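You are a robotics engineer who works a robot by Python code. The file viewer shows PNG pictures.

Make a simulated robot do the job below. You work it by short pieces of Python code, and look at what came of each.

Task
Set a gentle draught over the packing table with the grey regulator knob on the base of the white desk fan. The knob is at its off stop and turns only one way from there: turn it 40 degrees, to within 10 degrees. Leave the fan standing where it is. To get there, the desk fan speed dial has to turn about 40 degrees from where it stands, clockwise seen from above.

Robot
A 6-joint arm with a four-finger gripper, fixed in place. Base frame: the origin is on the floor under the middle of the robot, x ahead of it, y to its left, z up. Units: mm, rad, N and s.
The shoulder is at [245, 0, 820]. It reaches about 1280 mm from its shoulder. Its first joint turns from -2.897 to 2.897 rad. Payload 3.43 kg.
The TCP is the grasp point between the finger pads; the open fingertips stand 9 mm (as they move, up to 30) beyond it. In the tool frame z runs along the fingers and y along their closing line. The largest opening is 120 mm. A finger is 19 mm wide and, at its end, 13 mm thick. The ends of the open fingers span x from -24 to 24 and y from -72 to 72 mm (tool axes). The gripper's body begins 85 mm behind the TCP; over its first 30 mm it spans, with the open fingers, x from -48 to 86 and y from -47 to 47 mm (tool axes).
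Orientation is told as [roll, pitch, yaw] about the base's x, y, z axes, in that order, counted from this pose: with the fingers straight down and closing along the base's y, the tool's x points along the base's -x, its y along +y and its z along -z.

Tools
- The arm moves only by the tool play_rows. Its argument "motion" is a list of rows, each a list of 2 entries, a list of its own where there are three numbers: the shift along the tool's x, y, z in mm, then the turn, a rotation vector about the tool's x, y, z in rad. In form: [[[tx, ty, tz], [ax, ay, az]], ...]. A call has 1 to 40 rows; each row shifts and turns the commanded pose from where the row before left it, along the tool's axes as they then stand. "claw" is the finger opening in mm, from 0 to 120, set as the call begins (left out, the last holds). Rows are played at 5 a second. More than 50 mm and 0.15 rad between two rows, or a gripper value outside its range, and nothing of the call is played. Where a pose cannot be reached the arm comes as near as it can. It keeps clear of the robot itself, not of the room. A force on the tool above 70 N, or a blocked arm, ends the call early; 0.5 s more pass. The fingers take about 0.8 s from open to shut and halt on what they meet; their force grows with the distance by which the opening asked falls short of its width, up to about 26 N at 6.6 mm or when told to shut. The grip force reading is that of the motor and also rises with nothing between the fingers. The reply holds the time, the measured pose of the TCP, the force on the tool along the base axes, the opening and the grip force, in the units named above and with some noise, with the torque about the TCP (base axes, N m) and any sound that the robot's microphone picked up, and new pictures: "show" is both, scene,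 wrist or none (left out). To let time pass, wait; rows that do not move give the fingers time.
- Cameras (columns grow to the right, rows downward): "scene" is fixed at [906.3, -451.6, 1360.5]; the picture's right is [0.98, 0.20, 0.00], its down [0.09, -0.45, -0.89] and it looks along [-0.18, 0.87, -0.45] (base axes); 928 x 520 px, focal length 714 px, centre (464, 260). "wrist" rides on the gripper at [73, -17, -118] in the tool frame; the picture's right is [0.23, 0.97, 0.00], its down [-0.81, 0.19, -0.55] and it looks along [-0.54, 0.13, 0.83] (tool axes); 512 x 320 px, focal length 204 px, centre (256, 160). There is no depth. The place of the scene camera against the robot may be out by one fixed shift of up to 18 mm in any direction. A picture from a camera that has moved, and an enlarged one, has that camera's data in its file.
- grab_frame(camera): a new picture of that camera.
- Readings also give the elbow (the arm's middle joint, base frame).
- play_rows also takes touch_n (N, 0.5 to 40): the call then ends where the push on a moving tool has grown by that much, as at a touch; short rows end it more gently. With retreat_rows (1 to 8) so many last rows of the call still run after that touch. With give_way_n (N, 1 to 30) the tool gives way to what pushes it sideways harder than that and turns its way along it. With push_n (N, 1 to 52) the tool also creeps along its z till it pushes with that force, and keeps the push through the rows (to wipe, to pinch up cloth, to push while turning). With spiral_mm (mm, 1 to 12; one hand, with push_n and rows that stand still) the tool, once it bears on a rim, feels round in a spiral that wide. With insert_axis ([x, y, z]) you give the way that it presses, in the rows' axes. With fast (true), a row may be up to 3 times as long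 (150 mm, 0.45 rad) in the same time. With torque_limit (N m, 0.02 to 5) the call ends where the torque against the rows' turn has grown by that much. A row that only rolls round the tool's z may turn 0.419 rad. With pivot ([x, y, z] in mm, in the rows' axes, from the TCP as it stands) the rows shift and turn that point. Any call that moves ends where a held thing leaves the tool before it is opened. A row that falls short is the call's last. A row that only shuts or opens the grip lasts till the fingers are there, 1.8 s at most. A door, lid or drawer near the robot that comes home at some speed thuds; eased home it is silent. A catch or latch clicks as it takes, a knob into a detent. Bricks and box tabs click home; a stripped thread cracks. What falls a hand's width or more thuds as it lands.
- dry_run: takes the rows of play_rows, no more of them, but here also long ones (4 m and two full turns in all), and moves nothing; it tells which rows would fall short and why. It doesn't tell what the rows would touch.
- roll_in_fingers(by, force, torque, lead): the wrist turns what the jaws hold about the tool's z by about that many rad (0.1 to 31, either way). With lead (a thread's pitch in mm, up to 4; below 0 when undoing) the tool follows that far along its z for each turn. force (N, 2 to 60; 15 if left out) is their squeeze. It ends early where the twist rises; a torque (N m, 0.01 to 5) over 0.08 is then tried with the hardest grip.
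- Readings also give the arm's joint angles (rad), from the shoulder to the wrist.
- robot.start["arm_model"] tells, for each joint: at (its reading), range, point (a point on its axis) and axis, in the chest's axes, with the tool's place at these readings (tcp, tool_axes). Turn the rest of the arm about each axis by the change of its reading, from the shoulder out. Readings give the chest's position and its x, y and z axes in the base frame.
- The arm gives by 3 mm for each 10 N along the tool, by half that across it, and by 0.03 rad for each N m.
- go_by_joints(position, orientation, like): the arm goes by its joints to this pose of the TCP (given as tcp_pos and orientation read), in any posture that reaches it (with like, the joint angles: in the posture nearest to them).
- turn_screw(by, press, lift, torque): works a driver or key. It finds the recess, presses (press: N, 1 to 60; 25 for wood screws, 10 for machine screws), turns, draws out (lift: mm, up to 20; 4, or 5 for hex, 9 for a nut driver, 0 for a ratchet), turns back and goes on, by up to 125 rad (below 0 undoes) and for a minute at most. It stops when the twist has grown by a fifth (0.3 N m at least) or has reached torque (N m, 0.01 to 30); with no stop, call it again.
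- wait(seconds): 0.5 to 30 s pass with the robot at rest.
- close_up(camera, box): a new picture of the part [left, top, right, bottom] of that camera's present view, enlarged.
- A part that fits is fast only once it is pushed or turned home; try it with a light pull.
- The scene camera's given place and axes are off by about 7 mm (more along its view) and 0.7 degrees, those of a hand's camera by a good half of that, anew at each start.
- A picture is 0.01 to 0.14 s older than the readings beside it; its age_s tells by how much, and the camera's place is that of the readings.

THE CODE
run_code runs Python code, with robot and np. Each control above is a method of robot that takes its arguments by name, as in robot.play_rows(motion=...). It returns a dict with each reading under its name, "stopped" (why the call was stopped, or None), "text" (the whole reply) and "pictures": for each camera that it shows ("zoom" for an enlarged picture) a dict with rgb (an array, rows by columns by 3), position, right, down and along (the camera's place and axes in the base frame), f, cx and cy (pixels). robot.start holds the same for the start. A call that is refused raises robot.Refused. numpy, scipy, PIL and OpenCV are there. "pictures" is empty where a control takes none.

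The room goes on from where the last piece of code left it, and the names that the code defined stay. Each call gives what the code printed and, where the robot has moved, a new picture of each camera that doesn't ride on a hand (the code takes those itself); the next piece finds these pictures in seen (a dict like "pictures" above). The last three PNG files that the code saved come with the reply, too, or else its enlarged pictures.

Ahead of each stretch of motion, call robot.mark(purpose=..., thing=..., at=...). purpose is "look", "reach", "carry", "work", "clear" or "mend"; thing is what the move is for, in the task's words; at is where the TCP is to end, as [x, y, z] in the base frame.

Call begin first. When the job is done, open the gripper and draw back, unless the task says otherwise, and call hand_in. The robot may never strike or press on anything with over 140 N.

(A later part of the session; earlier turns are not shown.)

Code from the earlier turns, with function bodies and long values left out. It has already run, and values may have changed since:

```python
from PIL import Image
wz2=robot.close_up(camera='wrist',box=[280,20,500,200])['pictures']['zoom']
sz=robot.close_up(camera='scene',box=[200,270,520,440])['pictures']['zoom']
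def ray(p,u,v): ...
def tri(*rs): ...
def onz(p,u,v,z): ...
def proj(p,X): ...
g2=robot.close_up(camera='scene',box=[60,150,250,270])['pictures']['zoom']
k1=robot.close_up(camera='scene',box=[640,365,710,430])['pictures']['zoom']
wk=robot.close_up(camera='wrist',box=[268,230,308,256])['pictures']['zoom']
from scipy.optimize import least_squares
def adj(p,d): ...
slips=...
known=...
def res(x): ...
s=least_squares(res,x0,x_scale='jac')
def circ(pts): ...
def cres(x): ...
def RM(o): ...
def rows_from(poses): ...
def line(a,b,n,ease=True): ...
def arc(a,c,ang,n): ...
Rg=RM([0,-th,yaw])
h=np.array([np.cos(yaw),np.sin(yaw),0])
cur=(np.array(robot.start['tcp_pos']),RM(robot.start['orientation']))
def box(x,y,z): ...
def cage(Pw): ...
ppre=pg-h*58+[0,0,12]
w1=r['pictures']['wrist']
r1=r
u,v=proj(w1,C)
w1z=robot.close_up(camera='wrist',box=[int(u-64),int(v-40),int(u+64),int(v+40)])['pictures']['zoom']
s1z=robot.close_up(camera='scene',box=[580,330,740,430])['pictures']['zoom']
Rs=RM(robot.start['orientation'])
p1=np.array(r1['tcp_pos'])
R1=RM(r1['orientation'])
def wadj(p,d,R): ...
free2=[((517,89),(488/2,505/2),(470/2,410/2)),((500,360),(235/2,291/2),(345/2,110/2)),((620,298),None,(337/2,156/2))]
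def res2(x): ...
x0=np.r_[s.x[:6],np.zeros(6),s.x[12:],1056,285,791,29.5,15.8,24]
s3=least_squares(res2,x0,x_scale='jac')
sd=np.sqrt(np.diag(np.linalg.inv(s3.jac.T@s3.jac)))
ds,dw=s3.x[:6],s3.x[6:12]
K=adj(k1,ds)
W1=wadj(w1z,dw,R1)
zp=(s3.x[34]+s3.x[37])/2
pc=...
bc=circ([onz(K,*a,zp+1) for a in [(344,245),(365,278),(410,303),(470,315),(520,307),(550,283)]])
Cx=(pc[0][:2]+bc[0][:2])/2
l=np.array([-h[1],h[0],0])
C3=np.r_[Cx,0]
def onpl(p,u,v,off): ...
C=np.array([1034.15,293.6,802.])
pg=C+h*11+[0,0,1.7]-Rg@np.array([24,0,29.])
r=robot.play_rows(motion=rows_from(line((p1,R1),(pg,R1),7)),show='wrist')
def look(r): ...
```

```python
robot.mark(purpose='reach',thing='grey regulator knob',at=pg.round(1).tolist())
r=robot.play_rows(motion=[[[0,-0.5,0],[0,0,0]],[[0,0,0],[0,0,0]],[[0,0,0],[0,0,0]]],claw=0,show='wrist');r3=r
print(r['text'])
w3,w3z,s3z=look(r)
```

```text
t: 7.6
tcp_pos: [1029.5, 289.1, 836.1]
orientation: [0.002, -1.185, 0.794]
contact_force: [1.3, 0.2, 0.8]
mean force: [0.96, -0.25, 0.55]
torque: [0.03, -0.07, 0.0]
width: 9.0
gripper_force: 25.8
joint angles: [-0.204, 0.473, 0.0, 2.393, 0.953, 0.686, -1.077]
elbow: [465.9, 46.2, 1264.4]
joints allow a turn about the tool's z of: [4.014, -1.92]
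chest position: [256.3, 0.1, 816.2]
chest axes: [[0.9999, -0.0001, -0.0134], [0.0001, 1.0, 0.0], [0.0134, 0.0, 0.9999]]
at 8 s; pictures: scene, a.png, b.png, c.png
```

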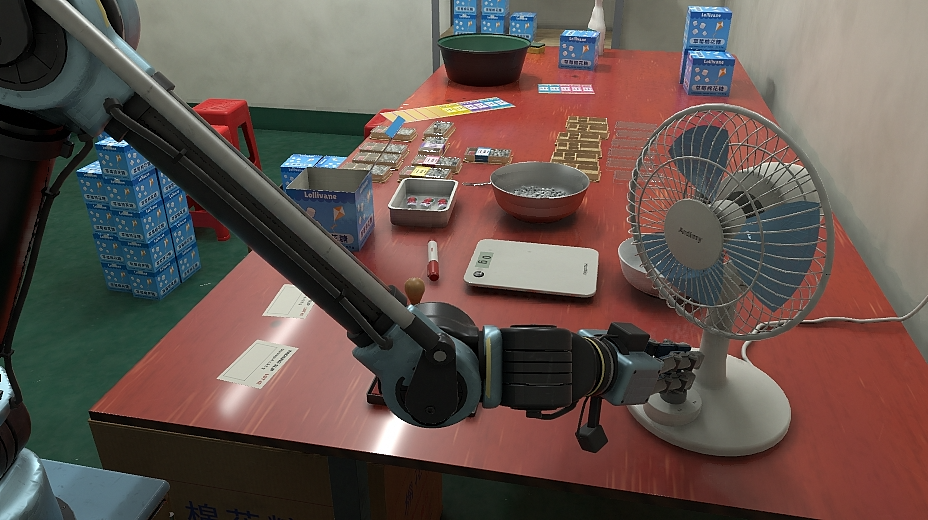

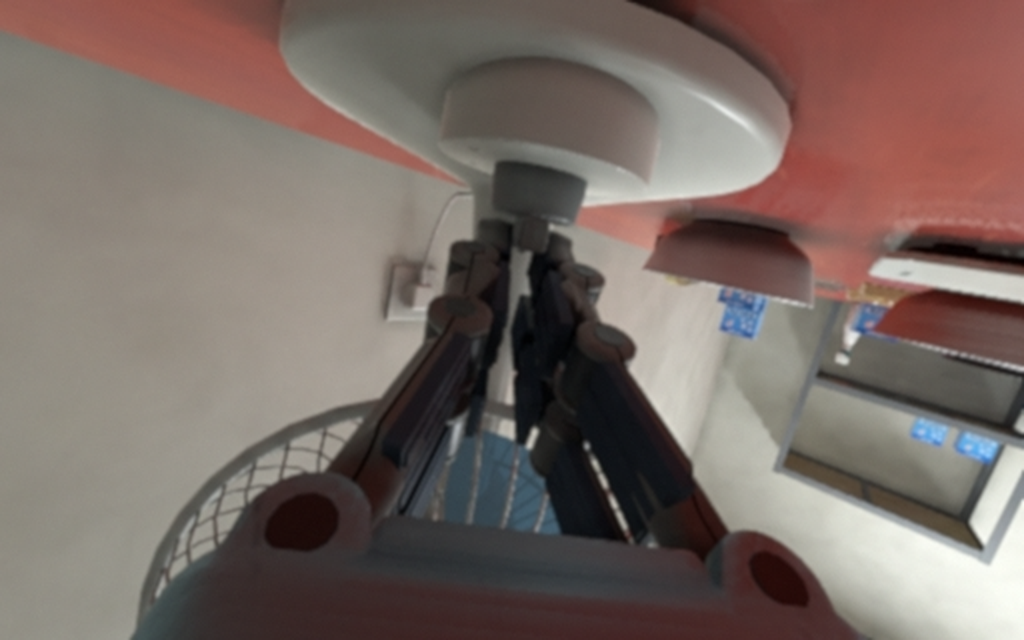

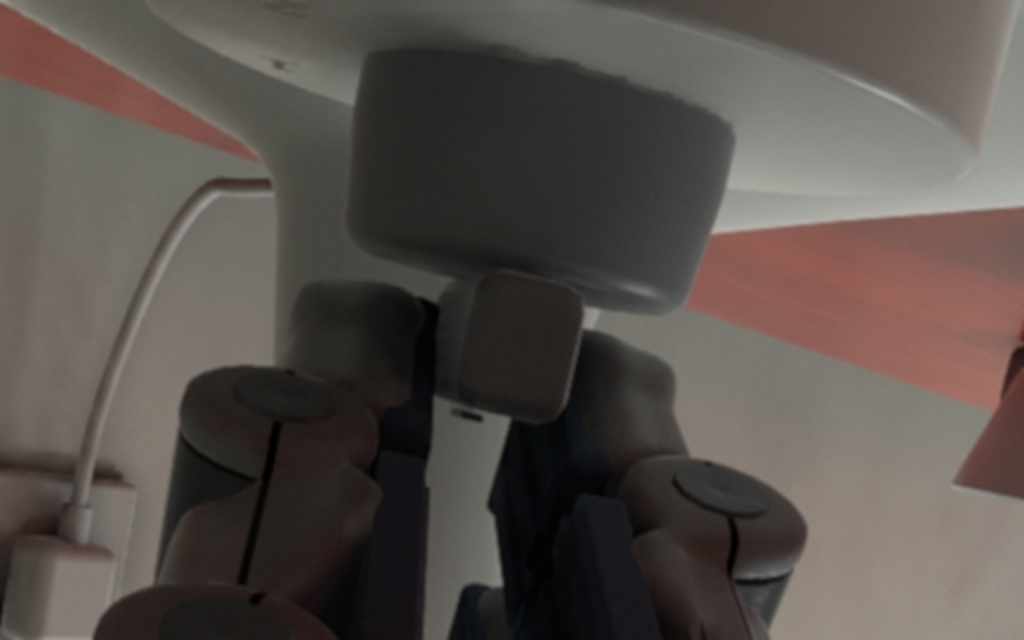

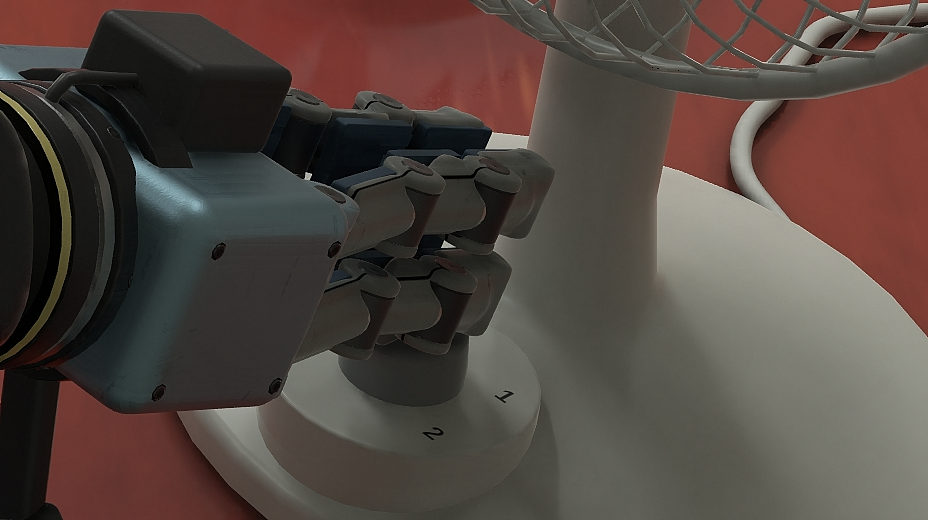

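```python
p3=np.array(r3['tcp_pos']);R3=RM(r3['orientation'])
ap=arc((p3,R3),C,np.radians(-41),14)
robot.mark(purpose='work',thing='grey regulator knob',at=ap[-1][0].round(1).tolist())
r=robot.play_rows(motion=rows_from(ap),torque_limit=0.6,show='wrist');r4=r
print(ap[-1][0]);print(r['text'])
w4,w4z,s4z=look(r)
```

```text
[1027.688  293.254  836.1  ]
t: 10.6
tcp_pos: [1026.5, 293.0, 835.4]
orientation: [0.005, -1.19, 0.078]
contact_force: [0.2, 3.7, -0.6]
torque: [0.03, 0.01, -0.01]
width: 9.0
gripper_force: 26.3
joint angles: [-0.466, 0.45, 0.0, 2.416, -0.773, 0.525, 0.846]
elbow: [438.3, 95.0, 1267.1]
joints allow a turn about the tool's z of: [2.094, -3.84]
chest position: [256.3, 0.2, 816.2]
chest axes: [[0.9999, -0.0001, -0.0135], [0.0001, 1.0, -0.0002], [0.0135, 0.0002, 0.9999]]
at 11 s; pictures: scene, a.png, b.png, c.png
```

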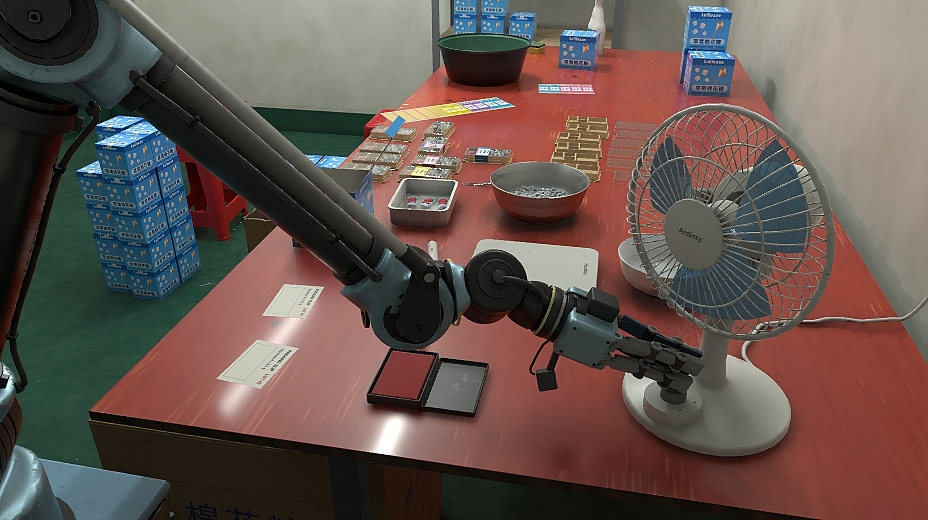

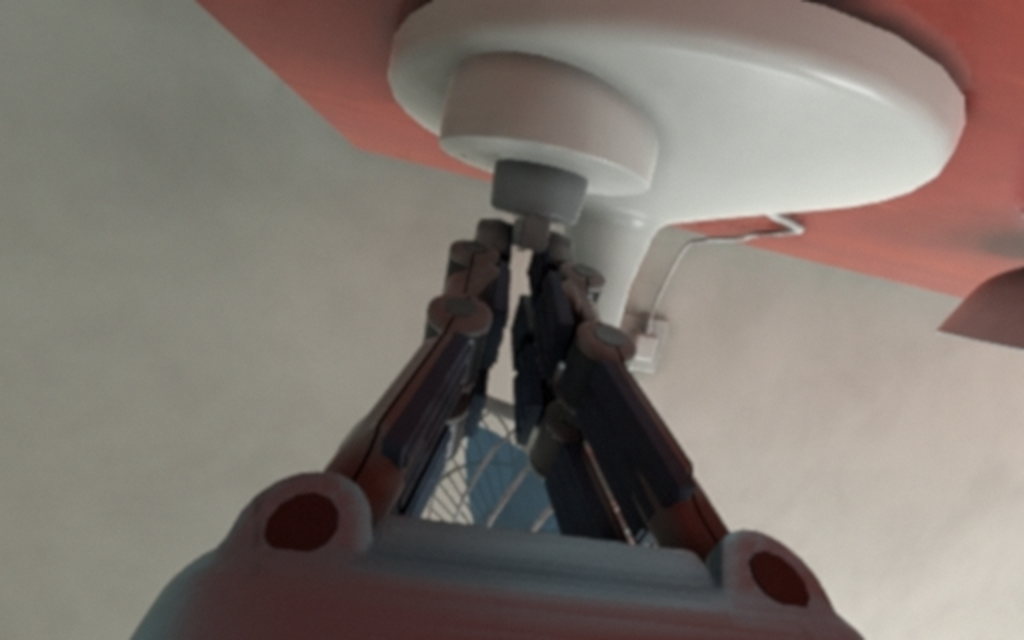

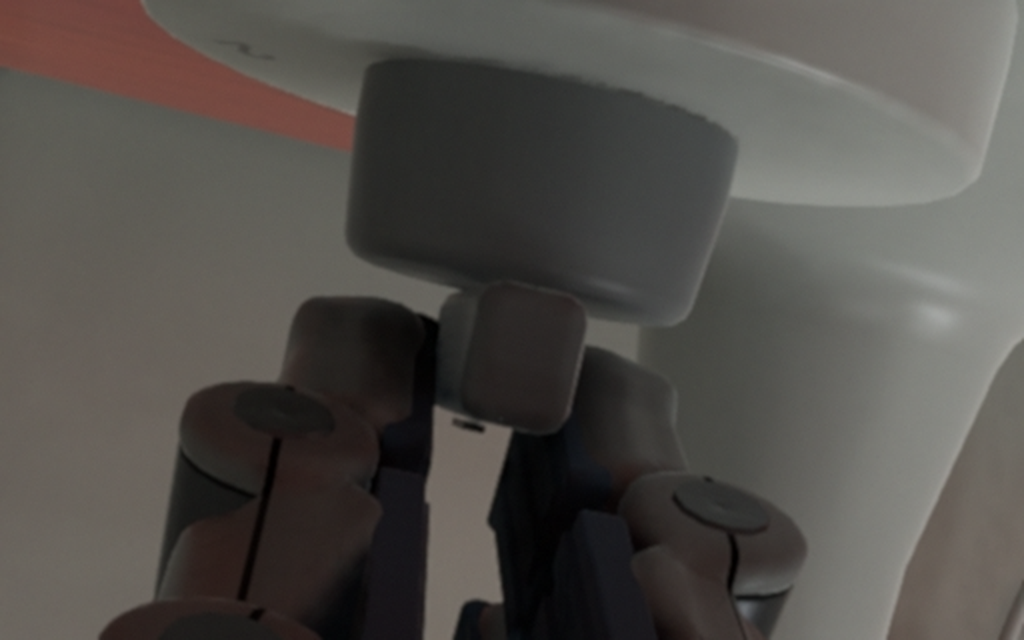

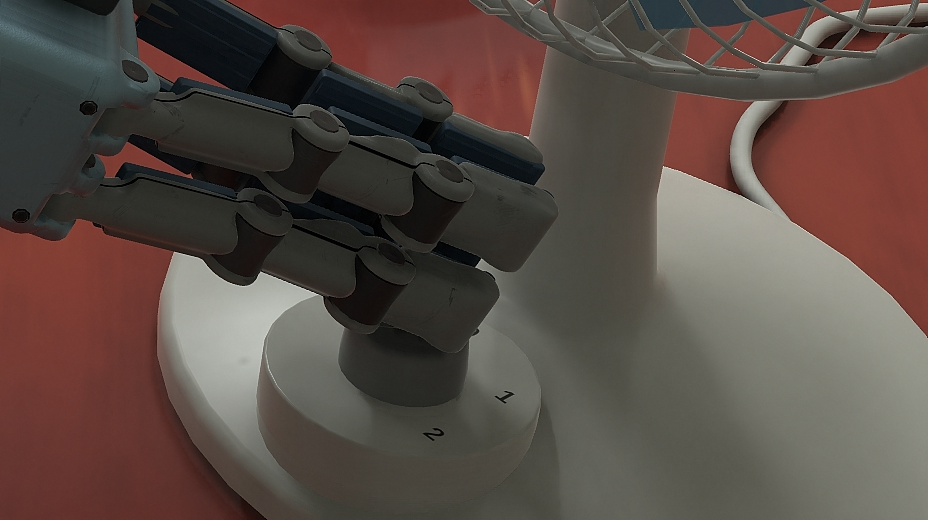

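```python
p4=np.array(r4['tcp_pos']);R4=RM(r4['orientation'])
pe=p4-R4[:,2]*150
robot.mark(purpose='clear',thing='grey regulator knob',at=pe.round(1).tolist())
r=robot.play_rows(motion=[[[0,0,0],[0,0,0]]],claw=26)
print(r['width'],r['contact_force'],r['stopped'])
if r['width']>20 and not r['stopped']:
    r=robot.play_rows(motion=rows_from(line((p4,R4),(pe,R4),7)),claw=120)
    print(r['text'])
k2=robot.close_up(camera='scene',box=[640,365,710,430])['pictures']['zoom']
b2=robot.close_up(camera='scene',box=[610,325,810,465])['pictures']['zoom']
Image.fromarray(k2['rgb']).save('a.png');Image.fromarray(b2['rgb']).save('b.png')
```

```text
25.5 [-0.8, 0.2, 0.1] None
t: 13.0
tcp_pos: [887.5, 280.6, 892.2]
orientation: [0.005, -1.186, 0.076]
contact_force: [0.2, 0.6, 0.6]
torque: [0.03, 0.02, -0.02]
width: 120.1
gripper_force: 0.1
joint angles: [-0.574, 0.155, 0.0, 2.375, -0.881, 0.607, 0.977]
elbow: [310.2, 40.7, 1312.4]
joints allow a turn about the tool's z of: [1.92, -3.84]
chest position: [256.2, 0.1, 816.3]
chest axes: [[0.9999, -0.0001, -0.0133], [0.0001, 1.0, 0.0], [0.0133, 0.0, 0.9999]]
at 13 s; pictures: scene, a.png, b.png
```

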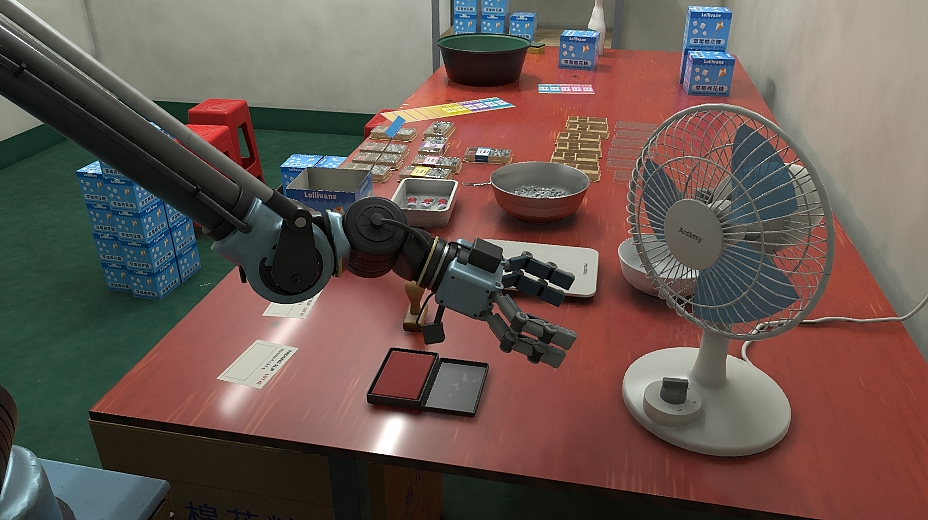

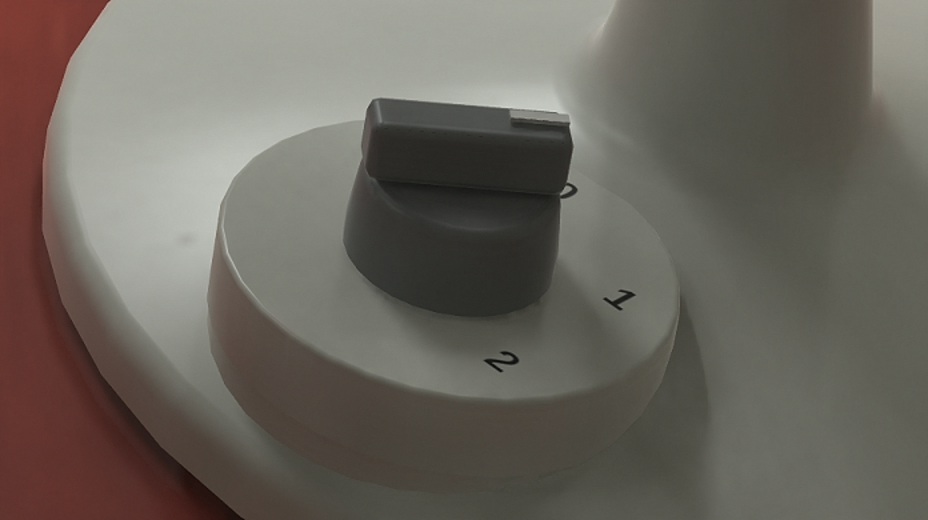

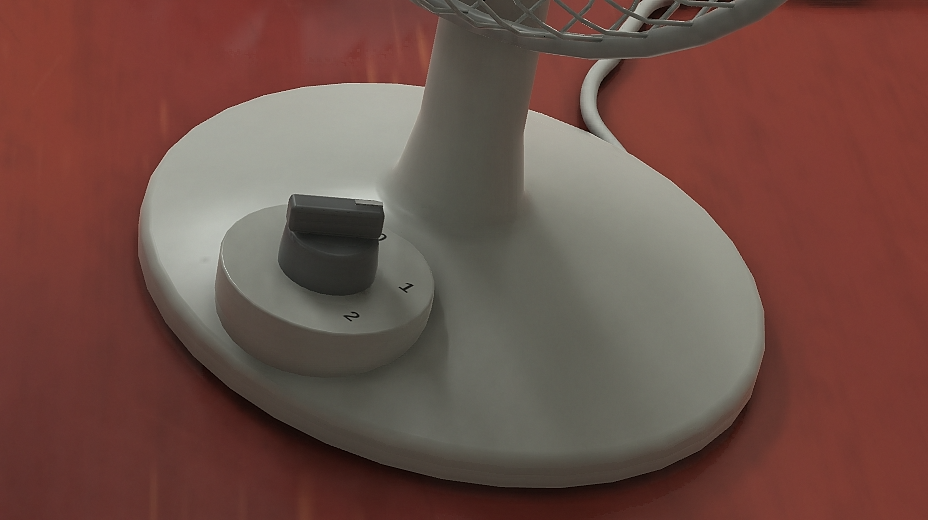

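```python
def ang(a,b,z):
    d=onz(K,*b,z)-onz(K,*a,z);return np.degrees(np.arctan2(d[1],d[0]))
for nme,a0,a1 in [('edge',ang((420,213),(541,152),802),ang((376,180),(560,194),802)),('mark',ang((503,103),(541,82),813.5),ang((511,119),(569,123),813.5))]:
    print(nme,a0,a1,a0-a1)
print('fan shift',onz(K,501,361,787)-onz(K,500,360,787))
```

```text
edge 45.168127508335395 4.543336775470798 40.6247907328646
mark 47.53742267560684 5.11867525110886 42.41874742449798
fan shift [ 0.134 -0.211  0.   ]
at 13 s; pictures: none, as the robot has not moved
```

Request:
hand_in()

```text
Handed in.
```

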